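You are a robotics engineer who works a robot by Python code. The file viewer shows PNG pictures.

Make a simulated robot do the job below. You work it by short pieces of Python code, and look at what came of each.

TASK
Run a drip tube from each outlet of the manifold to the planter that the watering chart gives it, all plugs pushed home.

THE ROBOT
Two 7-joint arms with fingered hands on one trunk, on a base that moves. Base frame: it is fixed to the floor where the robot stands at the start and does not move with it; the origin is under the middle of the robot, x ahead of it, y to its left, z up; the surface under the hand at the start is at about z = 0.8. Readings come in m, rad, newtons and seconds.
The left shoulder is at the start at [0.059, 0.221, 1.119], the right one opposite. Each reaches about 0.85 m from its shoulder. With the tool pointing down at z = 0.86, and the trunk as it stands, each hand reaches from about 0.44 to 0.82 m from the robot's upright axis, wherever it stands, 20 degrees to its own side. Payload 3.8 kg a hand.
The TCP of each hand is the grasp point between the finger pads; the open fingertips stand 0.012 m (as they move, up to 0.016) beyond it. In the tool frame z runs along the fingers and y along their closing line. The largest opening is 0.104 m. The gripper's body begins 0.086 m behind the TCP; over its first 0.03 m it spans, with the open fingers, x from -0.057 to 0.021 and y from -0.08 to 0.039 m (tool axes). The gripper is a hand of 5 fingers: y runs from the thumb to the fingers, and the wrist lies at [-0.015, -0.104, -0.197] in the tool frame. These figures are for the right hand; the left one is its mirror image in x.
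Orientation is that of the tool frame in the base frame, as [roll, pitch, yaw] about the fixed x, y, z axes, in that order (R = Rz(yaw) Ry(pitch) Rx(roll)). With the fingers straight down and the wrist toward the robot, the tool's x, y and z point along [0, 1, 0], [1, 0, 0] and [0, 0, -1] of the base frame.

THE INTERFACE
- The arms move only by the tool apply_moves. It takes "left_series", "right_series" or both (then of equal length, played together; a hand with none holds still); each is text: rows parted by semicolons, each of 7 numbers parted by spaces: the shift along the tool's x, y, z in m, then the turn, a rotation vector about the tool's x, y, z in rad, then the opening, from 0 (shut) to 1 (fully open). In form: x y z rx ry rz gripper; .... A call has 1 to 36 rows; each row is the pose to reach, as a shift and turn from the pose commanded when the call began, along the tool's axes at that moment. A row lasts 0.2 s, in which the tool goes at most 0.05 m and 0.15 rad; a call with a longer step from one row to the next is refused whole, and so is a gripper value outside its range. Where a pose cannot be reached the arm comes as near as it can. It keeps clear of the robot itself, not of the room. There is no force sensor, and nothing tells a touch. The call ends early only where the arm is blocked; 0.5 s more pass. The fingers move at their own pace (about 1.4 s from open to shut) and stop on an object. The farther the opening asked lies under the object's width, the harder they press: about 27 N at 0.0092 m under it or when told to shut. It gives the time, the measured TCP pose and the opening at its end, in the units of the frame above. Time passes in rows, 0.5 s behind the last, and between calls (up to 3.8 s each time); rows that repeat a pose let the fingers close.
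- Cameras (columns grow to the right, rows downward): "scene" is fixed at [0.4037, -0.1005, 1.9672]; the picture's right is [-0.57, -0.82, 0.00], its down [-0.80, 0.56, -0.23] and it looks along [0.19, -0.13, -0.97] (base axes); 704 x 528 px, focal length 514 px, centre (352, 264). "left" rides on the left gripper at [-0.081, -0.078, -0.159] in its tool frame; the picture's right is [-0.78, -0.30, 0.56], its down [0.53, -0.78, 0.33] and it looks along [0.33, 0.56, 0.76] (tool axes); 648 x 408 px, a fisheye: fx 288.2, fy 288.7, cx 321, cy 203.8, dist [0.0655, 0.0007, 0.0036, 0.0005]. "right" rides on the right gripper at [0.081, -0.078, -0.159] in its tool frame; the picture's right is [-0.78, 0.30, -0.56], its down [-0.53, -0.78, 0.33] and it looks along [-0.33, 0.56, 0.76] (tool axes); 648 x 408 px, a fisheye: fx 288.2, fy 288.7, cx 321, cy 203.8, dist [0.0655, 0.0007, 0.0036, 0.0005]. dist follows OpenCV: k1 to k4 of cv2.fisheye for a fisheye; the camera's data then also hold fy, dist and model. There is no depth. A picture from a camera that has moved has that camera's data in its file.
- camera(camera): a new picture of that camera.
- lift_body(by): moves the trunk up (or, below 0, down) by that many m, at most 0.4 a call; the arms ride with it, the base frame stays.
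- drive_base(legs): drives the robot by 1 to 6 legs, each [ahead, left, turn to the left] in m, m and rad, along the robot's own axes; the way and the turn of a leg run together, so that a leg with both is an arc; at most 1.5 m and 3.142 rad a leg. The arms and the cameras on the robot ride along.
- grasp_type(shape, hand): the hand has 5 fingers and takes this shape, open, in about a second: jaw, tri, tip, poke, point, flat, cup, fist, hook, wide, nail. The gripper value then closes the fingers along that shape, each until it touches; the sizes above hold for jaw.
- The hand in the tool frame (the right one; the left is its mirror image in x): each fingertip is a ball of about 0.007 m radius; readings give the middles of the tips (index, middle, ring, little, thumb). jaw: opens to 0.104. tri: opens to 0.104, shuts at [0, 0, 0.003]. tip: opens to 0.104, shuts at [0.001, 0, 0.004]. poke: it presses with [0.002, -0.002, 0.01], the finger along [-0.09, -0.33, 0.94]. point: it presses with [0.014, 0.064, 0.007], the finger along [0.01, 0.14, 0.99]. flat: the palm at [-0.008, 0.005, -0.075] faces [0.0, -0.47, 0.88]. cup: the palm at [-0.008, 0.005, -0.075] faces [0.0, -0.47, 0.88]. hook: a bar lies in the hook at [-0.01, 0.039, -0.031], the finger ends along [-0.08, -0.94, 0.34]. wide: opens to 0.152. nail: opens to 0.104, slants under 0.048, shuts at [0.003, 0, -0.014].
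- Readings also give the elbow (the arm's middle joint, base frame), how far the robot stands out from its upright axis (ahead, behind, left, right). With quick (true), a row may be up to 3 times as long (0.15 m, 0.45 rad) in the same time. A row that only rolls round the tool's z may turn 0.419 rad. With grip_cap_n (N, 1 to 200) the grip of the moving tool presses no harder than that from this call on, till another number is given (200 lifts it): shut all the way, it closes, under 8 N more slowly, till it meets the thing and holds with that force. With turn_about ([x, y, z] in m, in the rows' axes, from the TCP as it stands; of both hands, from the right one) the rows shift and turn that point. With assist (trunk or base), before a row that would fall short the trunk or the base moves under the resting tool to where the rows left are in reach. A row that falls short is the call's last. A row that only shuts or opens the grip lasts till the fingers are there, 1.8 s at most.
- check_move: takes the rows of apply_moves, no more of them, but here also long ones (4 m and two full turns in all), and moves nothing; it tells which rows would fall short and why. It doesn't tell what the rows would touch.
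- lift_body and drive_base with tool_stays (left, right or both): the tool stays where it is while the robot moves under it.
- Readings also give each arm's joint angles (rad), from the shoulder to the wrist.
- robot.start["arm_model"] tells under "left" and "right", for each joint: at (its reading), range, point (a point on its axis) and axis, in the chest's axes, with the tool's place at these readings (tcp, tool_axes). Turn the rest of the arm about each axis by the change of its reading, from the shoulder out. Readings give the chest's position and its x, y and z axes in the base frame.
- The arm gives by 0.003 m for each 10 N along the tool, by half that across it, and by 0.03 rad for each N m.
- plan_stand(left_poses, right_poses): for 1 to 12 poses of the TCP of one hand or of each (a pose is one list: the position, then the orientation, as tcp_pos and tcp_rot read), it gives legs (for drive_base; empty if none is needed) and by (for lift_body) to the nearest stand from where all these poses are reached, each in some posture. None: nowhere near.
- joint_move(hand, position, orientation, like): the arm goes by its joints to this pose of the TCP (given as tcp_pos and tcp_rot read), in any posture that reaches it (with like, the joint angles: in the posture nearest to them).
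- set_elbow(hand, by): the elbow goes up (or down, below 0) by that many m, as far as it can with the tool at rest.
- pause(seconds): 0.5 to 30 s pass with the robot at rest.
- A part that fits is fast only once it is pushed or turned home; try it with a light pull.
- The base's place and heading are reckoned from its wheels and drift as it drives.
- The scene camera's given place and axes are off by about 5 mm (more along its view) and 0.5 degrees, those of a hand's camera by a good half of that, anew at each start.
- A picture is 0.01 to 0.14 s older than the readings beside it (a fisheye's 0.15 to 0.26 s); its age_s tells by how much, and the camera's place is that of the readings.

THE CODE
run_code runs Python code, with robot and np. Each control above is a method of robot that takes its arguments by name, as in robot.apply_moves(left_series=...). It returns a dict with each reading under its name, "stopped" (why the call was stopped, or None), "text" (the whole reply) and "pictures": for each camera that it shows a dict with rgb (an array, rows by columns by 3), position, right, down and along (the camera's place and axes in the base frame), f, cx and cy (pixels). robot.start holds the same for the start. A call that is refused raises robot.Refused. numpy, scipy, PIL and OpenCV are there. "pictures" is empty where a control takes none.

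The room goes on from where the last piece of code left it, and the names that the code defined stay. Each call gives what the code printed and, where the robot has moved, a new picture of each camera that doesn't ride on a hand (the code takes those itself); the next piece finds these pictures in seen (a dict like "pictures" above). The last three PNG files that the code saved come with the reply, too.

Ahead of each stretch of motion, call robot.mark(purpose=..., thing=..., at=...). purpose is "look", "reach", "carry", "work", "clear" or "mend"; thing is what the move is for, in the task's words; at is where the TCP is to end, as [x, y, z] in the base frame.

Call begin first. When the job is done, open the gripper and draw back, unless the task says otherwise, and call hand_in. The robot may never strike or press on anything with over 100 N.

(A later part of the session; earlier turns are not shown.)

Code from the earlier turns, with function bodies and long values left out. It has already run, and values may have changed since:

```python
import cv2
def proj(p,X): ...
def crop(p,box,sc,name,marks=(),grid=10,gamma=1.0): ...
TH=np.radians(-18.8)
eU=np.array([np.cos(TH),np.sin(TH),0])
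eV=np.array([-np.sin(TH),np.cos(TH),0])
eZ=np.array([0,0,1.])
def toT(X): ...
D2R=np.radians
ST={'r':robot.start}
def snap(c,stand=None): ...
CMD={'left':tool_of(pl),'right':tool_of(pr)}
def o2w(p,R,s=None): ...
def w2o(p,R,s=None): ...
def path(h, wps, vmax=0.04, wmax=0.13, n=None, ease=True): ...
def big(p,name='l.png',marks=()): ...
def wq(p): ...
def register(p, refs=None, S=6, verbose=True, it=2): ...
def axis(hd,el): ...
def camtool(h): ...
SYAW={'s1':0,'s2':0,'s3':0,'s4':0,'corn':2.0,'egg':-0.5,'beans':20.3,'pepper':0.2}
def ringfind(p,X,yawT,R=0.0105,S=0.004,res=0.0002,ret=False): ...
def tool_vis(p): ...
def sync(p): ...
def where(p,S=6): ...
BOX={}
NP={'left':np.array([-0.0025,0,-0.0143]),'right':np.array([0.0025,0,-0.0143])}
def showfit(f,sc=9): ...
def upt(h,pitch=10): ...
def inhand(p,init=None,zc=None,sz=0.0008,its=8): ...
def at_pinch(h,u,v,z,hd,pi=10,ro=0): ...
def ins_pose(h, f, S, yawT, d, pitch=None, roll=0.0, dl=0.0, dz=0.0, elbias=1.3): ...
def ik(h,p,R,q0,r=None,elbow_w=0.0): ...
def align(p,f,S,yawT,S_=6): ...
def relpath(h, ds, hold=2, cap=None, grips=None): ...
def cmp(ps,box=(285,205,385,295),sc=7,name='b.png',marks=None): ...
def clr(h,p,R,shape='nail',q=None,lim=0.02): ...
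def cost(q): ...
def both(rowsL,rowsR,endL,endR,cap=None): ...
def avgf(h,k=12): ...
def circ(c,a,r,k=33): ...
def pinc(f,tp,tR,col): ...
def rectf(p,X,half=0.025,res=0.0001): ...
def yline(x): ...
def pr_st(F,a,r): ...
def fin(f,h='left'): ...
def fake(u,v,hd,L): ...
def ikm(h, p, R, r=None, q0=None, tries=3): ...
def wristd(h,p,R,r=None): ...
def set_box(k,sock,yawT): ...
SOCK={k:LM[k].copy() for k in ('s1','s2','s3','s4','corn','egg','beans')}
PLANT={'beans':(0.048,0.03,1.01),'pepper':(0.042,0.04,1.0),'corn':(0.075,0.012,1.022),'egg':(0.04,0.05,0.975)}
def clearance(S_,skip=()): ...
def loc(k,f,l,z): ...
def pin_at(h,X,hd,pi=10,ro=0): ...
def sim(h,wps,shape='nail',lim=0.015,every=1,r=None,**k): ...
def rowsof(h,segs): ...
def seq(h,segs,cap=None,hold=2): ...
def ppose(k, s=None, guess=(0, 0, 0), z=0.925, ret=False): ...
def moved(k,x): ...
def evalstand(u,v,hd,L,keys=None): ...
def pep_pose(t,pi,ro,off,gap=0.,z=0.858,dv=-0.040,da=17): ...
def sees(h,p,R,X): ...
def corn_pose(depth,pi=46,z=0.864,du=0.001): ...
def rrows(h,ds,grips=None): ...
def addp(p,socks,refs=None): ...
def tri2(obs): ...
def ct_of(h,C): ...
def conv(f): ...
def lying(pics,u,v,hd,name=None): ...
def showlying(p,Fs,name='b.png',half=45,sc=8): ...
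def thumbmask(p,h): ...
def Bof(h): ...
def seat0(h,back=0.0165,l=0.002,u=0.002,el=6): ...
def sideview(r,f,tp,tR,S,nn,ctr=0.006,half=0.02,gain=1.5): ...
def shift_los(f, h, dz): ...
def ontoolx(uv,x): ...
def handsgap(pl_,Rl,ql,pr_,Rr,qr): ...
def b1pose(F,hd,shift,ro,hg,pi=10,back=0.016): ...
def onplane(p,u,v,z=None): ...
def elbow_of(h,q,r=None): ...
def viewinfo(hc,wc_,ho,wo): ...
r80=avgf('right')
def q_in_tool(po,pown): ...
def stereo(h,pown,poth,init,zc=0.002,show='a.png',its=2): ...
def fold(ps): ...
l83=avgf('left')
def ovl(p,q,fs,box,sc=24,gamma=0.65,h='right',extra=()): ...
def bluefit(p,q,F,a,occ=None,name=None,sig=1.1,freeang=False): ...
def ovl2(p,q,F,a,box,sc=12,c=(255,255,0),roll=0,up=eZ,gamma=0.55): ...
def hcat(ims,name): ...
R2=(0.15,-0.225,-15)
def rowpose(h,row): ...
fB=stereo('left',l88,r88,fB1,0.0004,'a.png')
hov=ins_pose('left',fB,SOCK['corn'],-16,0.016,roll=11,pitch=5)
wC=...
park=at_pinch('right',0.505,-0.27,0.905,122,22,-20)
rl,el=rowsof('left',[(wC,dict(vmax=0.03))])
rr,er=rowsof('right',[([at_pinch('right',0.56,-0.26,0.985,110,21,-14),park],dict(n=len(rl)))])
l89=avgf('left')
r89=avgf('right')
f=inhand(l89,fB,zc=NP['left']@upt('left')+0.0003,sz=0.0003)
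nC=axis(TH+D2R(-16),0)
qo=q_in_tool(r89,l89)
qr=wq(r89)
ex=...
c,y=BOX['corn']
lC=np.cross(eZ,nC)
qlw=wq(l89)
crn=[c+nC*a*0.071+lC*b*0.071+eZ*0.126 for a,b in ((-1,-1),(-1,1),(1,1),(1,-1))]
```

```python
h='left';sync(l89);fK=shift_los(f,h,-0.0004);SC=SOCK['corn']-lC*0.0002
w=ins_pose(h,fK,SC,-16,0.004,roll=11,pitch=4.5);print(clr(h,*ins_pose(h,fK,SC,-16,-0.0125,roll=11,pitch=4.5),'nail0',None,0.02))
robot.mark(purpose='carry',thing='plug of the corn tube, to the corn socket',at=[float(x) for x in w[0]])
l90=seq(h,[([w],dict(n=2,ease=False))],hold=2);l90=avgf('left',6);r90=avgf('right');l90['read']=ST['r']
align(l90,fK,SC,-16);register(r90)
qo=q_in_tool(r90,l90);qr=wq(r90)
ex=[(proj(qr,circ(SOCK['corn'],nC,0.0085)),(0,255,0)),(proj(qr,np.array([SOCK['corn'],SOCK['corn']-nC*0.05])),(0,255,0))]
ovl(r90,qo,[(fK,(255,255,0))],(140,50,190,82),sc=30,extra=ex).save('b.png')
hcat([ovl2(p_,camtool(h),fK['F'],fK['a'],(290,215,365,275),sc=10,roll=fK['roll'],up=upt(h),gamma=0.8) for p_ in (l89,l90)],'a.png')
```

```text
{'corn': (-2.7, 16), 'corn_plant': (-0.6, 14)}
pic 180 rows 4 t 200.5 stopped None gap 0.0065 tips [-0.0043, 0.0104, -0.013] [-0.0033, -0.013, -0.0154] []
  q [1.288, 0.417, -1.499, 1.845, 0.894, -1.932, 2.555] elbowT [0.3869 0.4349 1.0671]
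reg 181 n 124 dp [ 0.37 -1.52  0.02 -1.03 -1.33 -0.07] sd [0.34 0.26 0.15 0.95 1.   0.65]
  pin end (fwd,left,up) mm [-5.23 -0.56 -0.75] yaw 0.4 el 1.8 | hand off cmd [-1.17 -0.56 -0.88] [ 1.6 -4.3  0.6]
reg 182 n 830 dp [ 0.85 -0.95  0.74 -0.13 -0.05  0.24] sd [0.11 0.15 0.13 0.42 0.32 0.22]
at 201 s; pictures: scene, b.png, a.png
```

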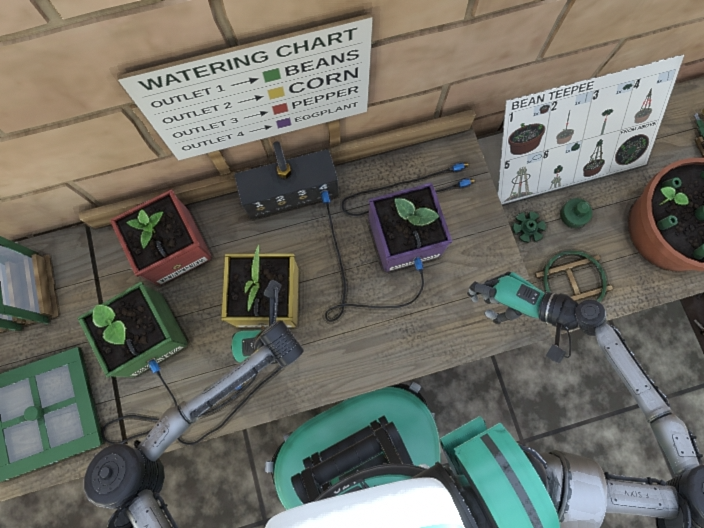

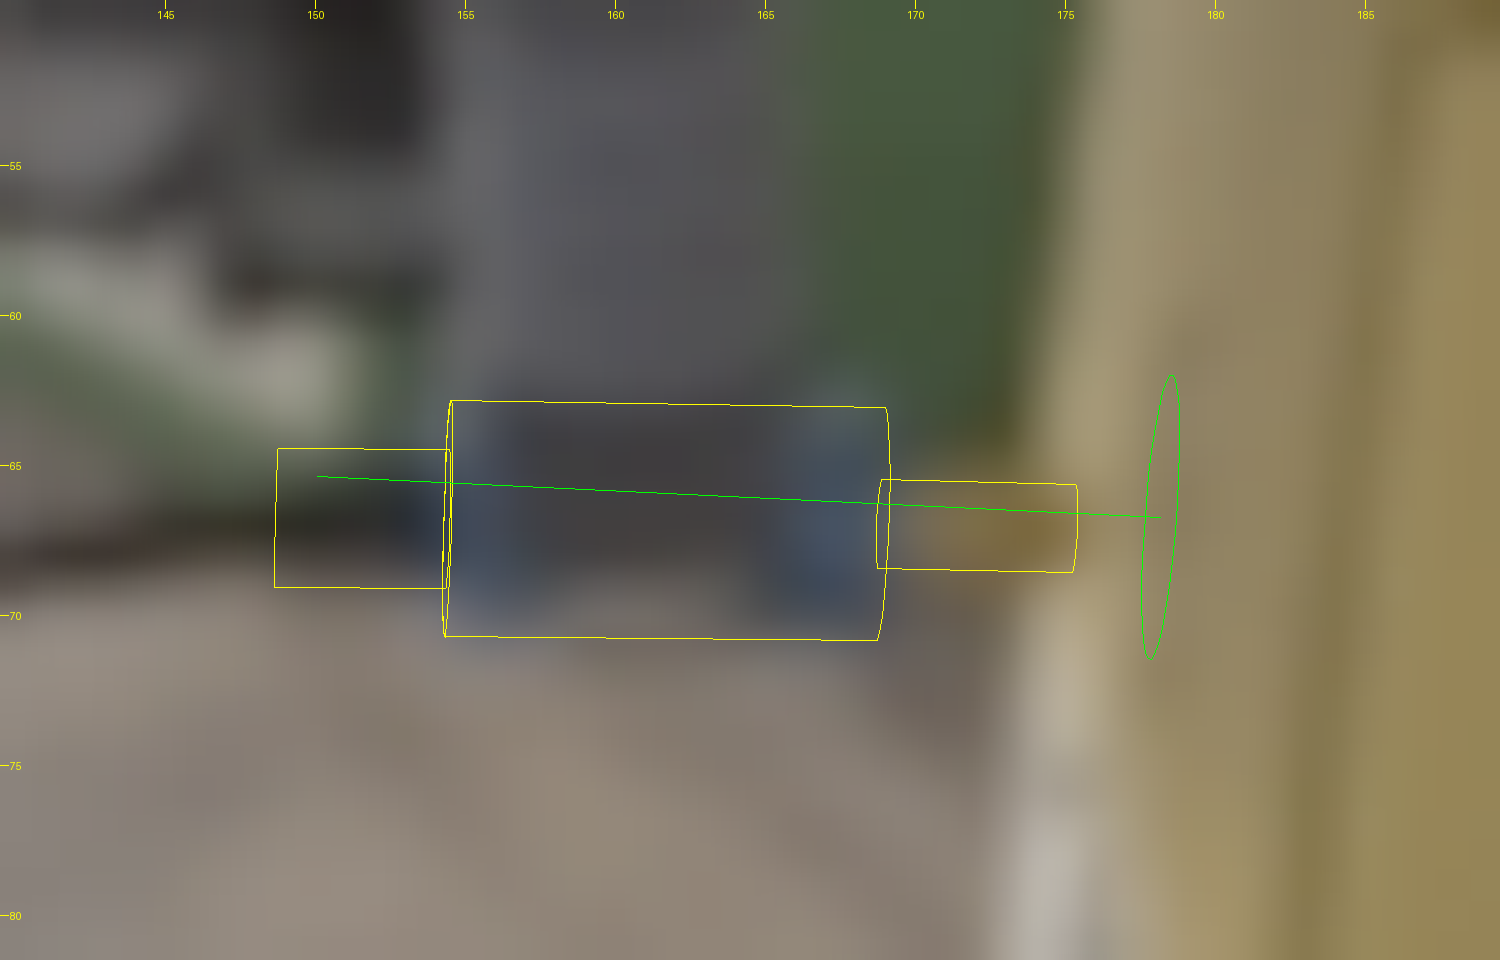

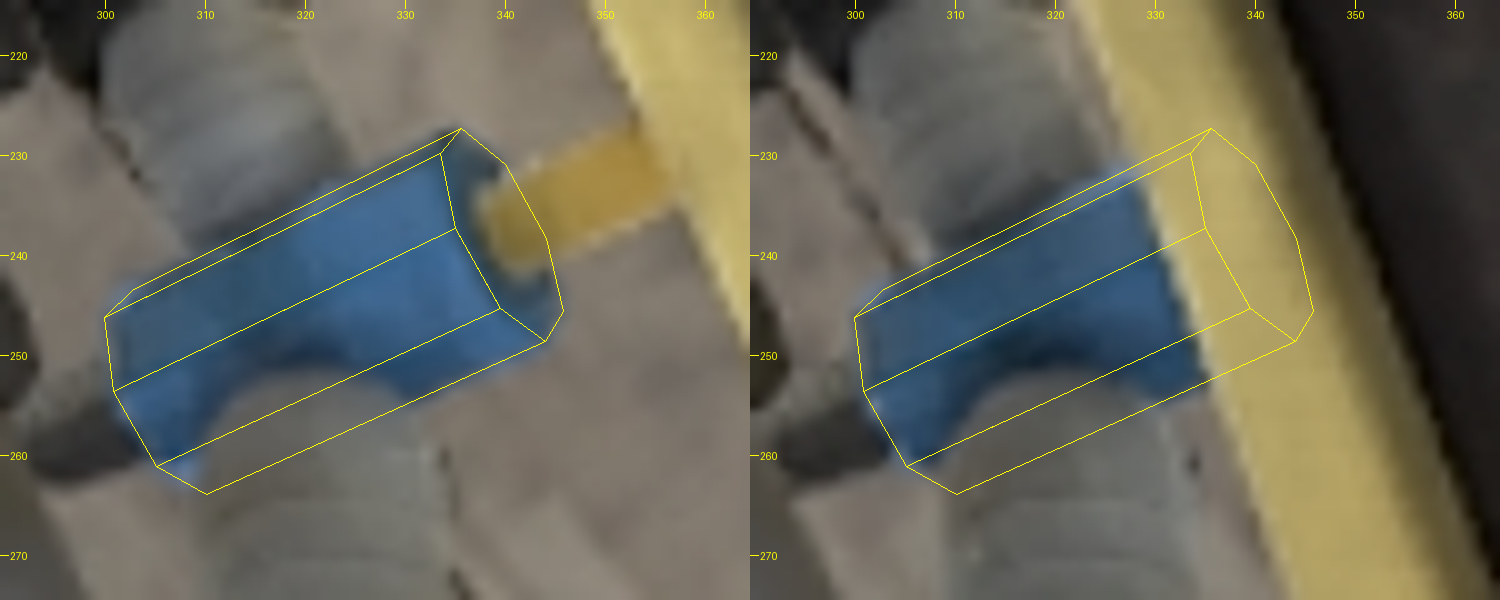

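```python
sync(l90);cor=lC*0.0005+eZ*0.0009
ds=[cor+nC*0.002,cor+nC*0.005,cor+nC*0.008,cor+nC*0.0112+eZ*0.0002]
robot.mark(purpose='work',thing='push the plug into the corn socket',at=[float(x) for x in o2w(*CMD[h])[0]+ds[-1]])
l91=relpath(h,ds,hold=2);l91=avgf('left',6);r91=avgf('right');l91['read']=ST['r']
align(l91,fK,SC,-16);register(r91)
def sidepic(ro,lo,f,k,box,sc=24):
    nn=axis(TH+D2R(SYAW[k]),0);qr=wq(ro);ex=[(proj(qr,circ(SOCK[k],nn,0.0085)),(0,255,0)),(proj(qr,np.array([SOCK[k],SOCK[k]-nn*0.05])),(0,255,0))]
    return ovl(ro,q_in_tool(ro,lo),[(f,(255,255,0))],box,sc=sc,extra=ex)
sidepic(r91,l91,fK,'corn',(145,50,195,82),30).save('b.png')
hcat([ovl2(p_,camtool(h),fK['F'],fK['a'],(280,215,355,275),sc=10,roll=fK['roll'],up=upt(h),gamma=0.8) for p_ in (l90,l91)],'a.png')
def rimpos(p,z=0.9265,rows=(120,330)):
    # front edge of the planter's rim along the socket's axis
    q=wq(p);out=[]
    for l_ in (-0.045,-0.03,0.03,0.045):
        t=np.arange(-0.012,0.02,0.0001);X=np.array([loc('corn',x,l_,z) for x in t]);uv=proj(q,X).astype(np.float32)
        v=cv2.remap(p['rgb'].astype(np.float32),uv[:,0][None],uv[:,1][None],cv2.INTER_LINEAR)[0];y=(v[:,0]+v[:,1])/2-v[:,2];out.append(t[np.argmax(y>0.55*y.max())]*1000)
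    return np.round(out,1)
print([rimpos(p_) for p_ in (l89,l90,l91)])
```

```text
pic 183 rows 6 t 202.6 stopped None gap 0.0067 tips [-0.0043, 0.0092, -0.0139] [-0.0023, -0.0131, -0.0146] []
  q [1.293, 0.4, -1.494, 1.806, 0.892, -1.922, 2.534] elbowT [0.3912 0.4271 1.0659]
reg 184 n 102 dp [ 0.36 -0.53 -0.18  0.23 -1.93 -1.43] sd [0.32 0.25 0.15 0.9  0.89 0.62]
  pin end (fwd,left,up) mm [4.03 0.48 0.39] yaw 0.3 el 2.0 | hand off cmd [-1.91  0.6  -0.03] [ 1.6 -2.3 -1.3]
reg 185 n 830 dp [ 0.98 -0.79  0.72 -0.07 -0.07  0.27] sd [0.11 0.15 0.13 0.42 0.32 0.22]
[array([1.1, 1. , 0.3, 0.2]), array([1.7, 1.5, 1. , 0.8]), array([1.5, 1.6, 0.8, 0.6])]
at 203 s; pictures: scene, b.png, a.png
```

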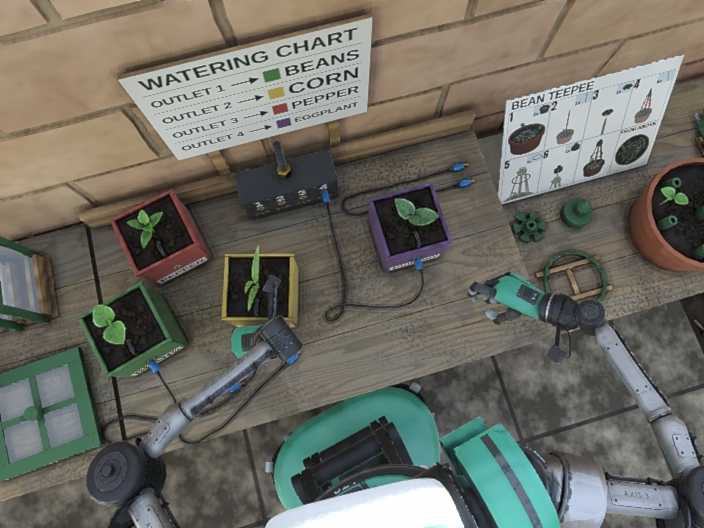

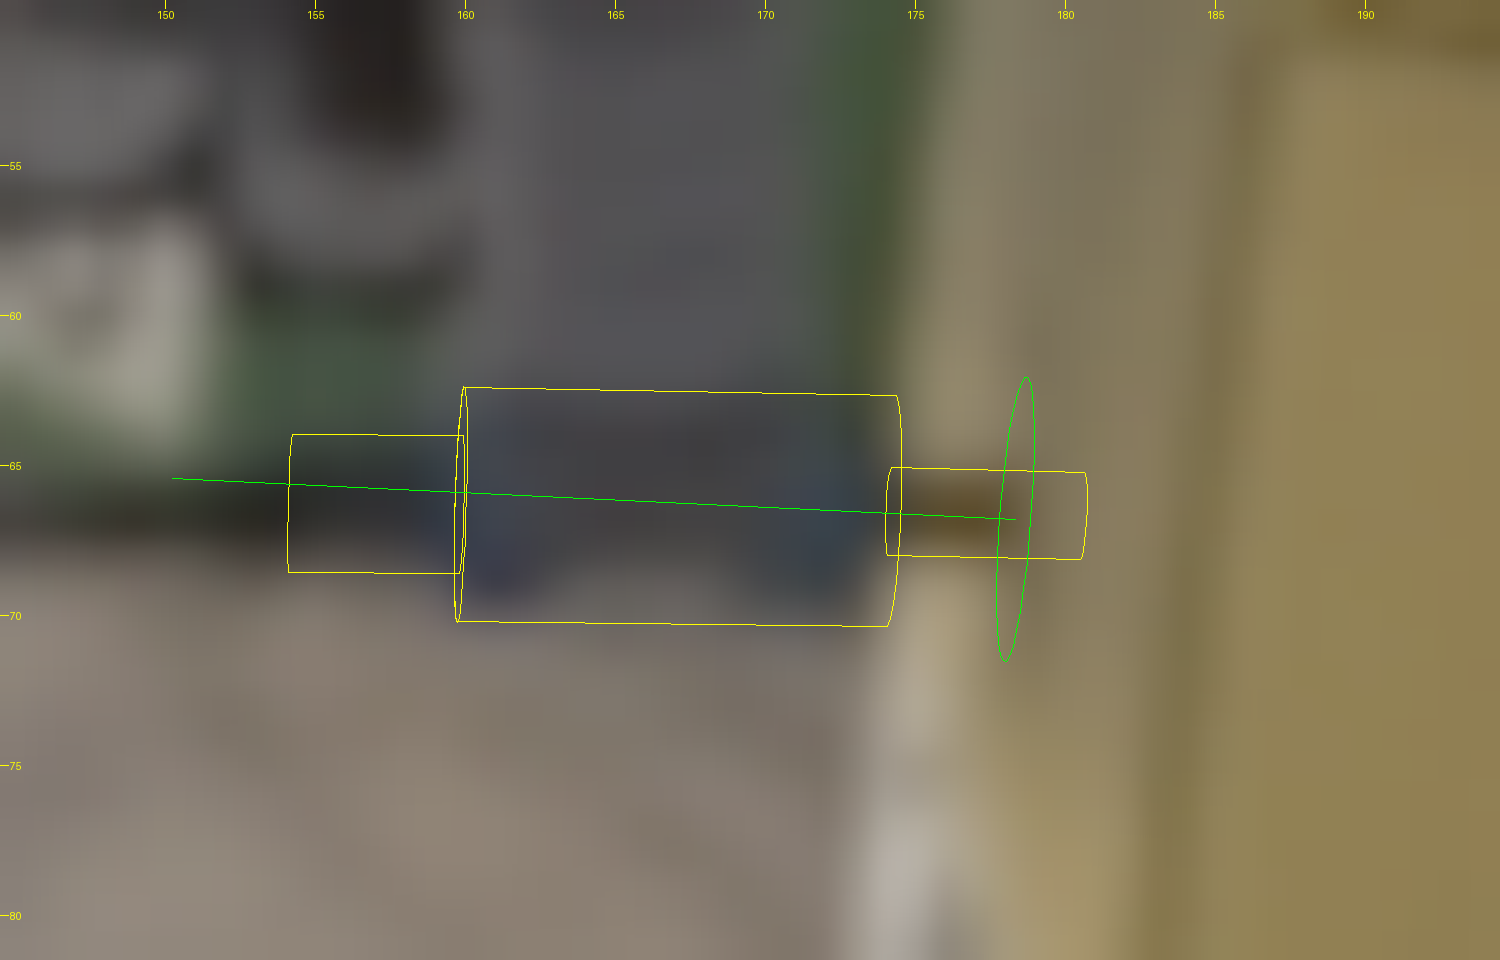

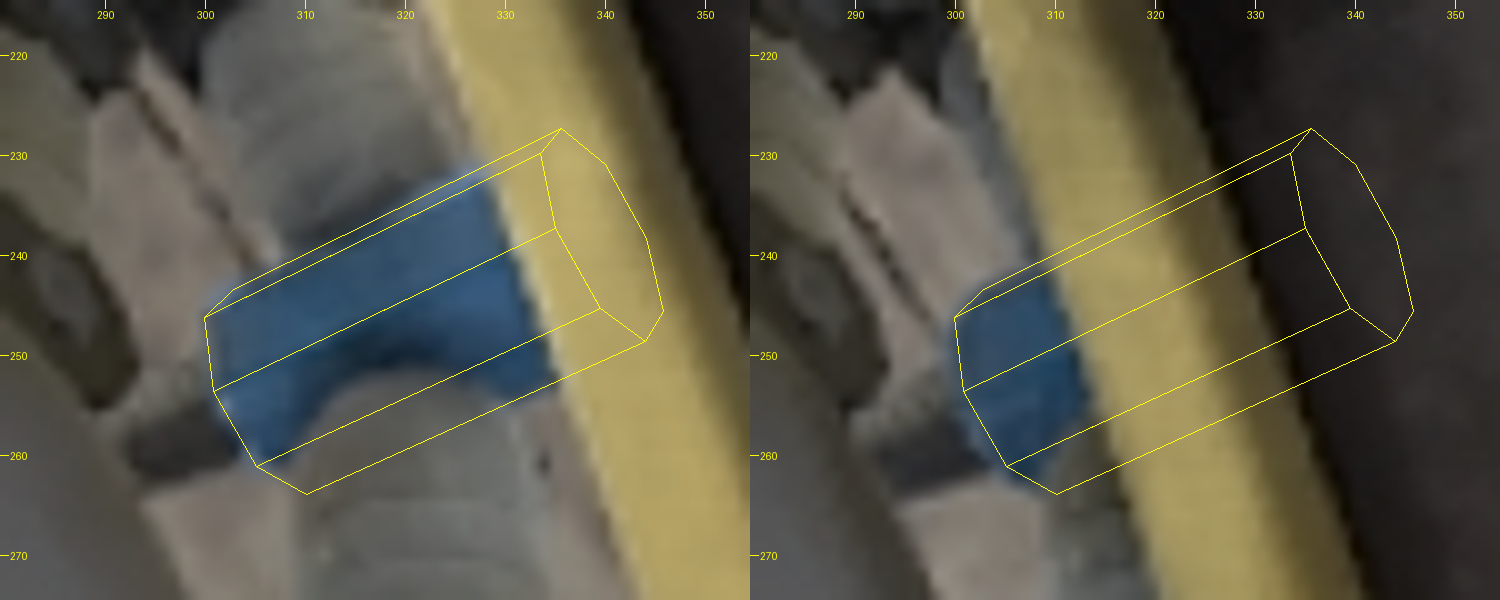

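```python
ds=[nC*0.0035+eZ*0.0002-lC*0.0003,nC*0.007+eZ*0.0004-lC*0.0005,nC*0.010+eZ*0.0005-lC*0.0005,nC*0.0125+eZ*0.0005-lC*0.0005]
robot.mark(purpose='work',thing='push the plug home in the corn socket',at=[float(x) for x in o2w(*CMD[h])[0]+ds[-1]])
l92=relpath(h,ds,hold=2);l92=avgf('left',6);r92=avgf('right');l92['read']=ST['r']
align(l92,fK,SC,-16);register(r92);print(rimpos(l92))
hcat([sidepic(r91,l91,fK,'corn',(153,52,187,82),22),sidepic(r92,l92,fK,'corn',(153,52,187,82),22)],'b.png');big(l92,'l.png')
```

```text
pic 186 rows 6 t 203.9 stopped None gap 0.0067 tips [-0.0041, 0.0099, -0.014] [-0.0016, -0.0129, -0.015] []
  q [1.312, 0.372, -1.504, 1.754, 0.902, -1.904, 2.52] elbowT [0.3943 0.4241 1.0712]
reg 187 n 112 dp [-0.6  -0.75  0.42 -0.01 -0.66 -1.22] sd [0.24 0.23 0.12 0.71 0.63 0.49]
  pin end (fwd,left,up) mm [15.08 -0.23  0.71] yaw 0.4 el 1.9 | hand off cmd [-3.36  0.3  -0.2 ] [ 0.7 -1.8  1.3]
reg 188 n 828 dp [ 0.82 -1.19  1.21  0.55 -1.25 -0.62] sd [0.11 0.14 0.13 0.41 0.31 0.22]
[8.3 8.5 7.3 7. ]
at 204 s; pictures: scene, b.png, l.png
```

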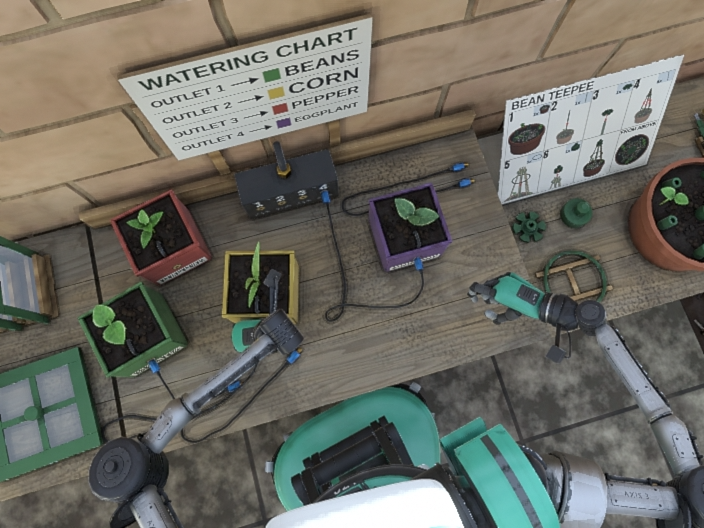

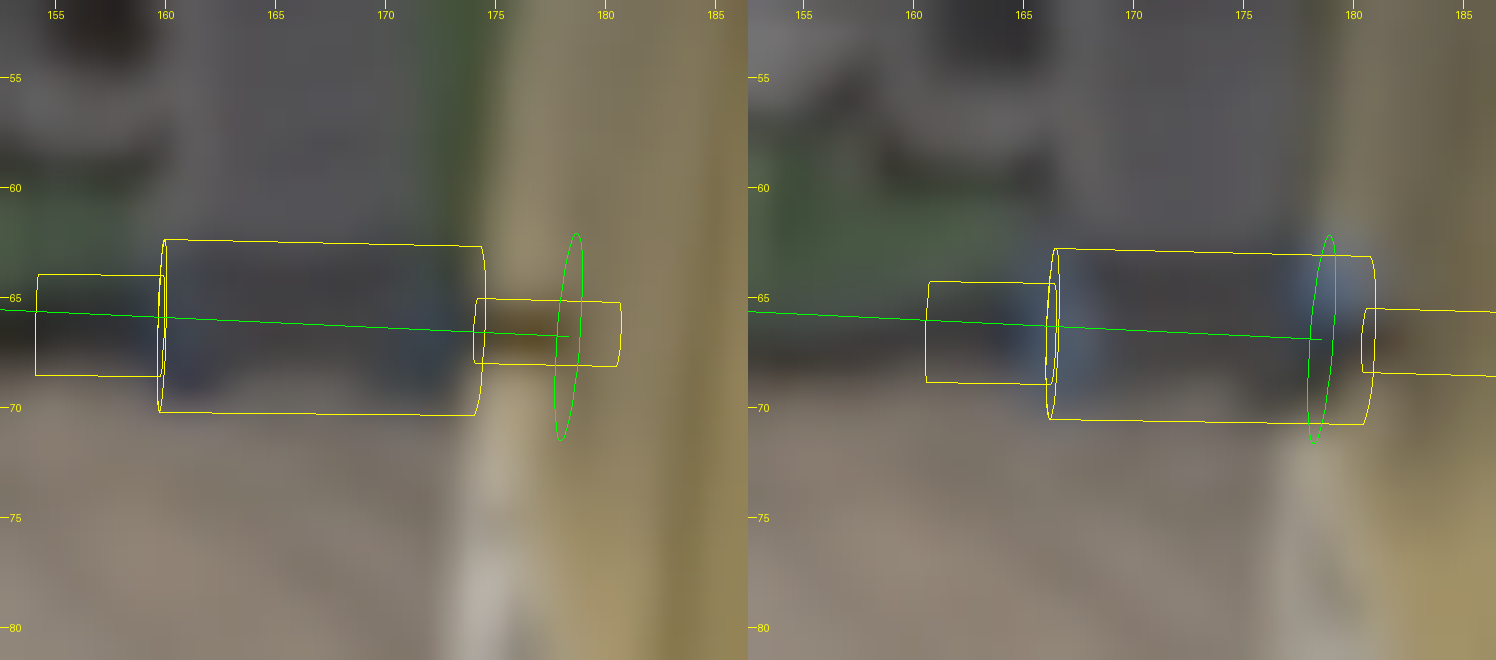

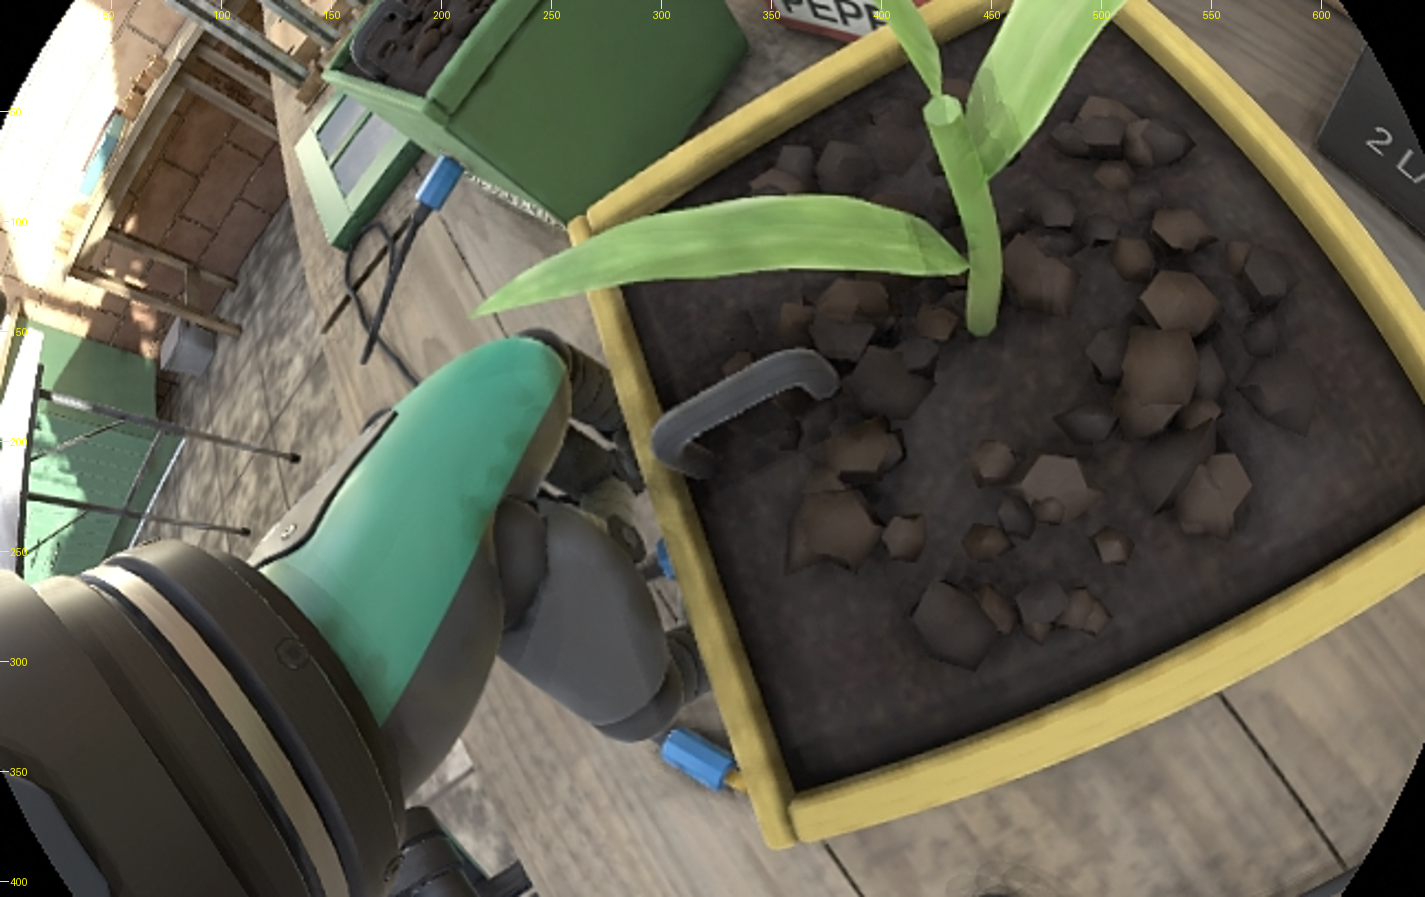

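```python
S0c=SOCK['corn'].copy();r_=fake(*R2,0.05)
for sh in (0.0067,0.015,0.022):
    set_box('corn',S0c+nC*sh,-16);o=[]
    for k,yw,ro in (('s1',0,28),('s2',0,28),('pepper',13,4)):
        for d in (0.03,0.012,-0.012):
            p,R=ins_pose('left',fB,SOCK[k],yw,d,roll=ro,pitch=5);c_=clr('left',p,R,'nail0',None,0.2);o.append(f"{k} {d}: {c_['corn']} {c_['corn_plant']}")
    print(sh,*o,sep='\n   ')
set_box('corn',S0c+nC*0.0067,-16)
```

```text
0.0067
   s1 0.03: (-11.0, 15) (-20.6, 19)
   s1 0.012: (6.2, 15) (-3.3, 19)
   s1 -0.012: (28.1, 13) (19.8, 19)
   s2 0.03: (2.8, 15) (11.4, 15)
   s2 0.012: (19.5, 13) (24.0, 15)
   s2 -0.012: (41.5, 13) (41.5, 19)
   pepper 0.03: (26.0, 17) (-1.0, 19)
   pepper 0.012: (31.4, 17) (7.8, 19)
   pepper -0.012: (39.5, 17) (19.4, 19)
0.015
   s1 0.03: (-18.8, 15) (-28.8, 19)
   s1 0.012: (-2.1, 15) (-11.6, 19)
   s1 -0.012: (20.3, 13) (11.5, 19)
   s2 0.03: (-5.4, 15) (5.6, 15)
   s2 0.012: (11.8, 15) (16.4, 15)
   s2 -0.012: (33.4, 13) (33.9, 19)
   pepper 0.03: (26.0, 17) (-1.0, 19)
   pepper 0.012: (31.4, 17) (7.8, 19)
   pepper -0.012: (39.5, 17) (19.4, 19)
0.022
   s1 0.03: (-25.7, 13) (-35.8, 19)
   s1 0.012: (-9.0, 15) (-18.6, 19)
   s1 -0.012: (14.0, 13) (4.5, 19)
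   s2 0.03: (-12.4, 15) (1.9, 15)
   s2 0.012: (4.8, 15) (10.2, 15)
   s2 -0.012: (26.7, 13) (27.7, 19)
   pepper 0.03: (26.0, 17) (-1.0, 19)
   pepper 0.012: (31.4, 17) (7.8, 19)
   pepper -0.012: (39.5, 17) (19.4, 19)
at 204 s; pictures: none, as the robot has not moved
```

```python
qlw=wq(l92);ZR=0.9265
def loc2(X): d=X-S0c;return np.round([d@nC*1000,d@lC*1000,X[2]*1000],1)
# right rim seen from above: inner and outer edge
for fw in (0.03,0.07,0.11,0.13):
    t=np.arange(-0.085,-0.05,0.0001);X=np.array([S0c*[1,1,0]+nC*fw+lC*x+eZ*ZR for x in t]);uv=proj(qlw,X).astype(np.float32)
    v=cv2.remap(l92['rgb'].astype(np.float32),uv[:,0][None],uv[:,1][None],cv2.INTER_LINEAR)[0];y=(v[:,0]+v[:,1])/2-v[:,2];m=t[y>0.55*y.max()];print(fw,np.round([m.min()*1000,m.max()*1000],1),np.round(uv[170]))
qr=wq(r92);crop(r92,(170,15,280,75),12,'a.png',marks=[proj(qr,S0c*[1,1,0]+nC*fw+lC*(-0.068)+eZ*z) for fw in (0.03,0.07,0.11,0.14) for z in (0.9165,0.9265)],gamma=0.7)
XR=S0c*[1,1,0]+nC*0.125+lC*(-0.0665)+eZ*ZR
wl=tool_vis(l92);ql=np.array(ST['r']['left_joint angles'])
for hd,pi,ro in ((164,8,-12),(164,0,-15),(150,5,-15),(164,-10,-12)):
    w=pin_at('right',XR+eZ*0.001,hd,pi,ro);q,e=ik('right',*w,np.array(ST['r']['right_joint angles']));print(hd,pi,ro,np.round(q,2),round(e,2),round(handsgap(*wl,ql,*w,q),3),clr('right',*w,'nail0',q,0.02))
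```

```text
0.03 [-71.5 -64.1] [400. 364.]
0.07 [-71.  -63.4] [513. 323.]
0.11 [-70.6 -63. ] [618. 269.]
0.13 [-56.1 -50.1] [663. 241.]
164 8 -12 [ 1.79  0.81 -1.99  1.55  2.42 -0.58 -0.85] 0.0 0.047 {'corn': (-5.1, 0), 'corn_plant': (4.0, 2)}
164 0 -15 [ 1.85  0.85 -2.07  1.68  2.33 -0.39 -0.83] 0.0 0.04 {'corn': (-4.6, 0), 'corn_plant': (5.6, 2)}
150 5 -15 [ 2.1   0.75 -2.41  1.76  2.6  -0.13 -0.76] 0.0 0.04 {'corn': (-4.6, 0), 'corn_plant': (6.6, 2)}
164 -10 -12 [ 1.82  0.88 -2.    1.79  1.62 -0.37 -0.26] 0.0 0.032 {'corn': (-4.9, 0), 'corn_plant': (3.8, 2)}
at 204 s; pictures: a.png
```

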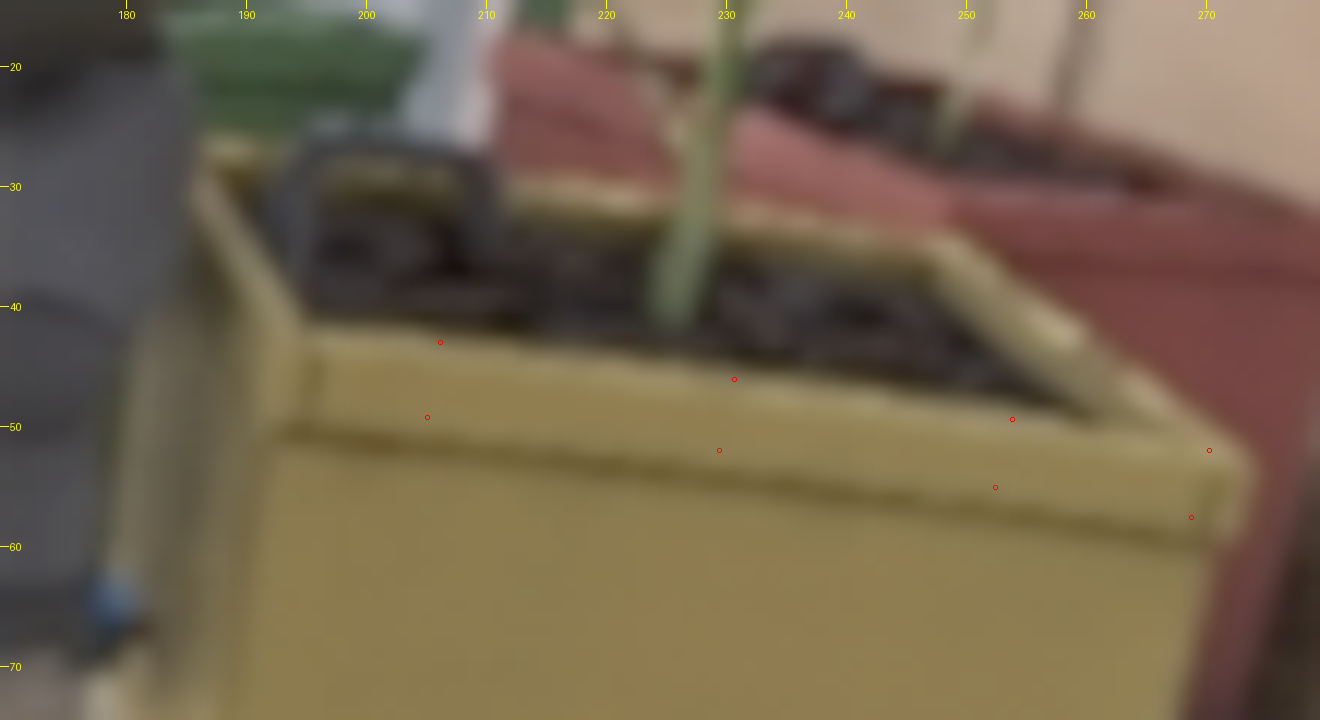

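```python
sync(r92) if 0 else None
CMD['right']=w2o(*tool_vis(r92))
XR=S0c*[1,1,0]+nC*0.12+lC*(-0.0668)+eZ*ZR
wP=[at_pinch('right',0.565,-0.17,0.99,135,18,-18)+(0.15,),at_pinch('right',0.675,-0.02,0.99,156,10,-14)+(0.0,),pin_at('right',XR+eZ*0.028-lC*0.008,164,8,-12)+(0.0,),pin_at('right',XR+eZ*0.010,164,8,-12)+(0.0,)]
sim('right',wP,shape='nail0',lim=0.02)
rows,(PP,RR)=path('right',wP);q=np.array(ST['r']['right_joint angles']);g=[]
for p_,R_ in zip(PP,RR):
    w=o2w(p_,R_);q,_=ik('right',*w,q);g.append(round(float(handsgap(*wl,ql,*w,q)),3))
print(g)
```

```text
rows 14 every row is in reach
0 [ 0.512 -0.255  0.922] [ 1.7   2.26 -2.    2.12  2.51 -0.76 -1.14] 0.0 {}
1 [ 0.522 -0.237  0.944] [ 1.67  2.22 -1.92  2.16  2.48 -0.76 -1.05] 0.0 {}
2 [ 0.535 -0.216  0.967] [ 1.65  2.17 -1.83  2.2   2.45 -0.75 -0.95] 0.0 {}
3 [ 0.551 -0.192  0.984] [ 1.64  2.08 -1.75  2.21  2.41 -0.74 -0.85] 0.0 {}
4 [ 0.568 -0.165  0.99 ] [ 1.63  1.96 -1.71  2.19  2.36 -0.72 -0.78] 0.0 {}
5 [ 0.592 -0.135  0.99 ] [ 1.62  1.81 -1.68  2.14  2.3  -0.7  -0.72] 0.0 {}
6 [ 0.62  -0.104  0.99 ] [ 1.63  1.64 -1.67  2.06  2.25 -0.71 -0.68] 0.0 {}
7 [ 0.647 -0.071  0.99 ] [ 1.65  1.47 -1.66  1.96  2.22 -0.72 -0.65] 0.0 {}
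8 [ 0.668 -0.038  0.99 ] [ 1.66  1.32 -1.66  1.86  2.2  -0.74 -0.65] 0.0 {}
9 [ 0.679 -0.005  0.989] [ 1.67  1.19 -1.66  1.8   2.17 -0.75 -0.63] 0.0 {}
10 [0.686 0.032 0.981] [ 1.66  1.07 -1.67  1.74  2.15 -0.73 -0.62] 0.0 {}
11 [0.69  0.062 0.968] [ 1.65  0.97 -1.68  1.67  2.13 -0.71 -0.62] 0.0 {}
12 [0.694 0.081 0.955] [ 1.63  0.9  -1.68  1.62  2.13 -0.71 -0.65] 0.0 {'corn_plant': (13.0, 2)}
13 [0.696 0.09  0.936] [ 1.59  0.86 -1.69  1.58  2.13 -0.68 -0.67] 0.0 {'corn': (3.2, 3), 'corn_plant': (4.3, 2)}
[0.317, 0.293, 0.267, 0.239, 0.212, 0.186, 0.164, 0.132, 0.102, 0.073, 0.048, 0.037, 0.032, 0.038]
at 204 s; pictures: scene
```

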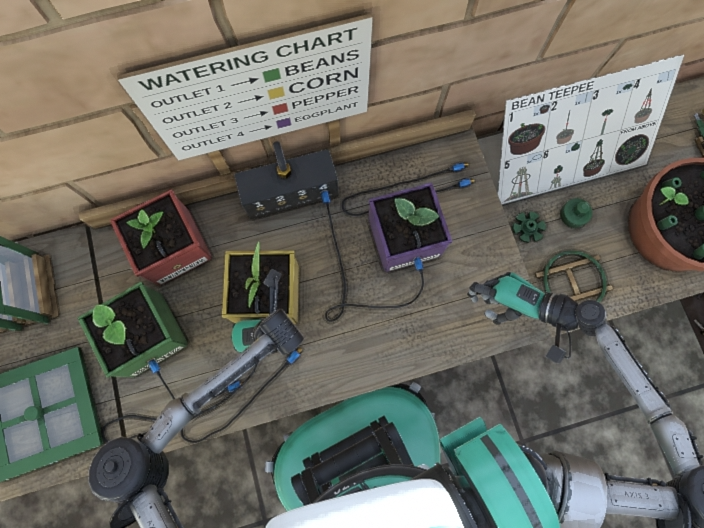

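```python
robot.mark(purpose='reach',thing='corn planter, to steady it',at=[float(x) for x in wP[-1][0]])
r93=seq('right',[(wP,{})],hold=2);where(r93);l93=snap('left');register(l93);big(r93,'r.png');big(l93,'l.png')
tp,tR=tool_vis(r93);print(loc2(tp+tR@NP['right']),[loc2(tp+tR@np.array(ST['r']['right_fingertips'][i])) for i in (0,4)])
```

```text
pic 189 rows 16 t 207.6 stopped None gap 0.0 tips [0.0048, 0.003, -0.0139] [0.0018, -0.0066, -0.0156] []
  q [1.548, 0.873, -1.634, 1.593, 2.084, -0.705, -0.651] elbowT [ 0.4852 -0.2982  1.1471]
reg 189 n 345 dp [ 0.36 -1.2   0.9   1.08 -0.83 -1.67] sd [0.28 0.3  0.2  1.11 1.04 0.4 ]
  seen tcpT [0.6966 0.09   0.922 ] off cmd (T,mm) [-0.87 -2.26 -0.31] mrad(tool) [ 3.5  0.  -5.8]
reg 190 n 122 dp [-0.32 -0.7  -0.4   0.42 -0.62  0.48] sd [0.22 0.22 0.12 0.69 0.6  0.44]
[119.8 -69.2 936.2] [array([117.4, -66.2, 936.7]), array([120.7, -75.9, 936. ])]
at 208 s; pictures: scene, r.png, l.png
```

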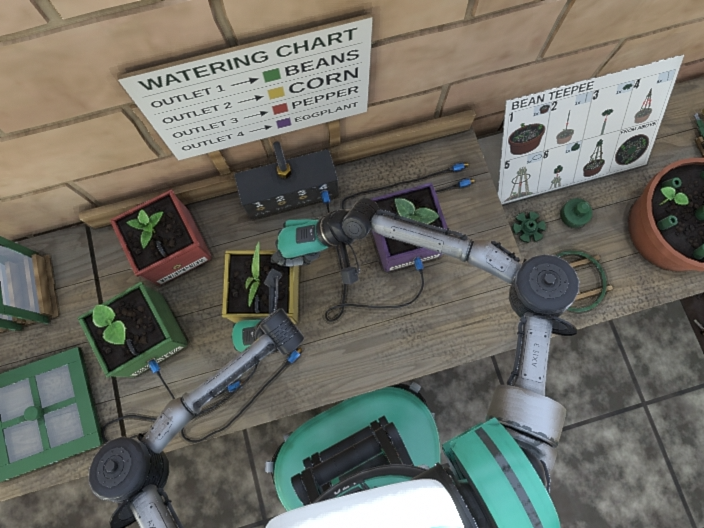

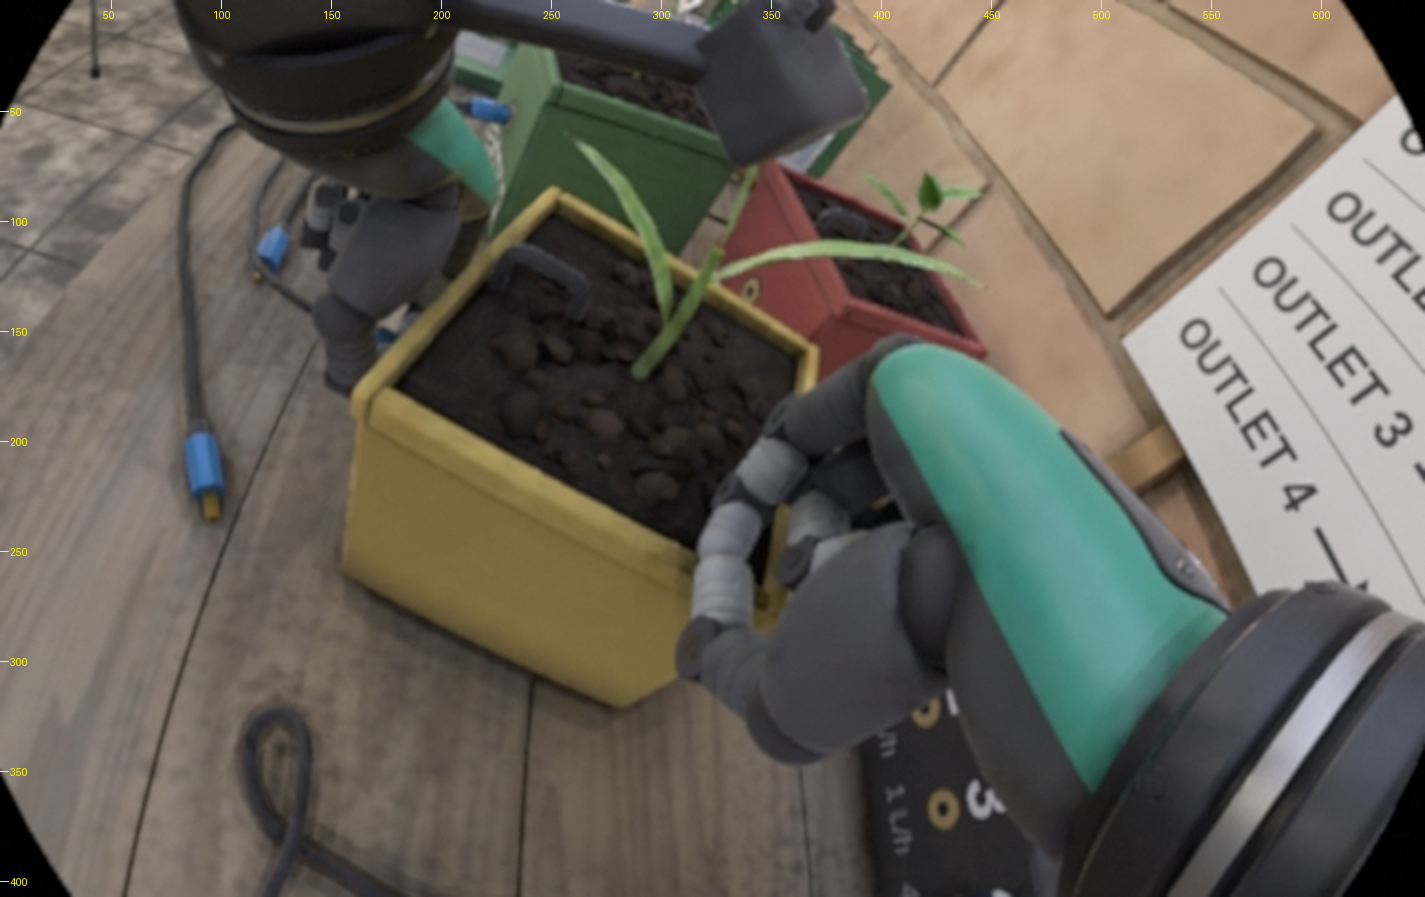

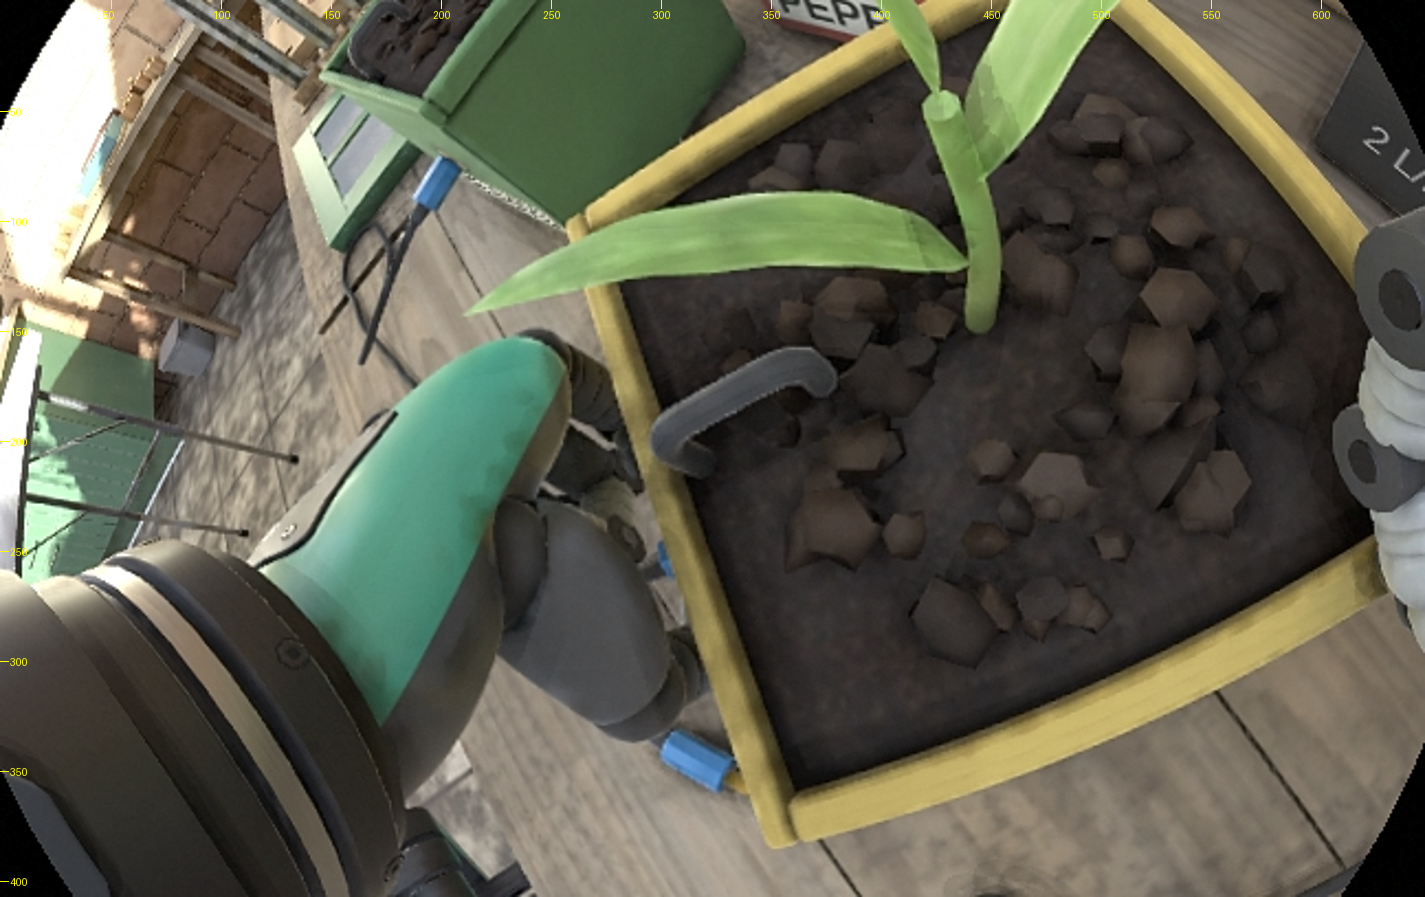

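```python
sync(r93)
dR=lC*0.0038-eZ*0.010
dsR=[lC*0.0038-eZ*0.005,dR,dR,dR-nC*0.001,dR-nC*0.002,dR-nC*0.002,dR-nC*0.002,dR-nC*0.002]
dsL=[0*nC,0*nC,0*nC,nC*0.0025,nC*0.005,nC*0.007,nC*0.007,nC*0.007]
rr,er=rrows('right',dsR);rl,el=rrows('left',dsL)
robot.mark(purpose='work',thing='steady the corn planter and push its plug home',at=[float(x) for x in o2w(*el)[0]])
l94,r94=both(rl,rr,el,er);l94=avgf('left',6);r94=avgf('right',6);l94['read']=r94['read']=ST['r']
align(l94,fK,SC,-16);print(rimpos(l94));where(r94);print(ST['r']['left_fingertips'][0],ST['r']['left_fingertips'][4])
cmp([l93,l94],box=(280,215,355,290),sc=10,name='a.png');cmp([r93,r94],box=(150,120,220,190),sc=10,name='b.png')
```

```text
pics 191 192 t 209.3 stopped None []
 qR [1.538, 0.864, -1.63, 1.587, 2.075, -0.695, -0.649] qL [1.314, 0.358, -1.503, 1.724, 0.901, -1.897, 2.506]
reg 193 n 107 dp [-0.08 -1.11 -0.5   0.88  0.59  2.04] sd [0.22 0.24 0.12 0.69 0.56 0.44]
  pin end (fwd,left,up) mm [20.54 -0.52  0.88] yaw 0.3 el 1.9 | hand off cmd [-4.9   0.08 -0.03] [ 1.4 -1.9 -0.6]
[9.2 9.3 8.2 6.9]
reg 194 n 324 dp [ 0.82 -1.85  1.53  1.44  0.29 -0.85] sd [0.28 0.3  0.2  1.09 1.03 0.4 ]
  seen tcpT [0.6973 0.0925 0.9189] off cmd (T,mm) [ 1.57 -1.74  6.92] mrad(tool) [-5.8 -7.6  0.9]
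[-0.0041, 0.0099, -0.014] [-0.002, -0.0126, -0.0169]
at 209 s; pictures: scene, a.png, b.png
```

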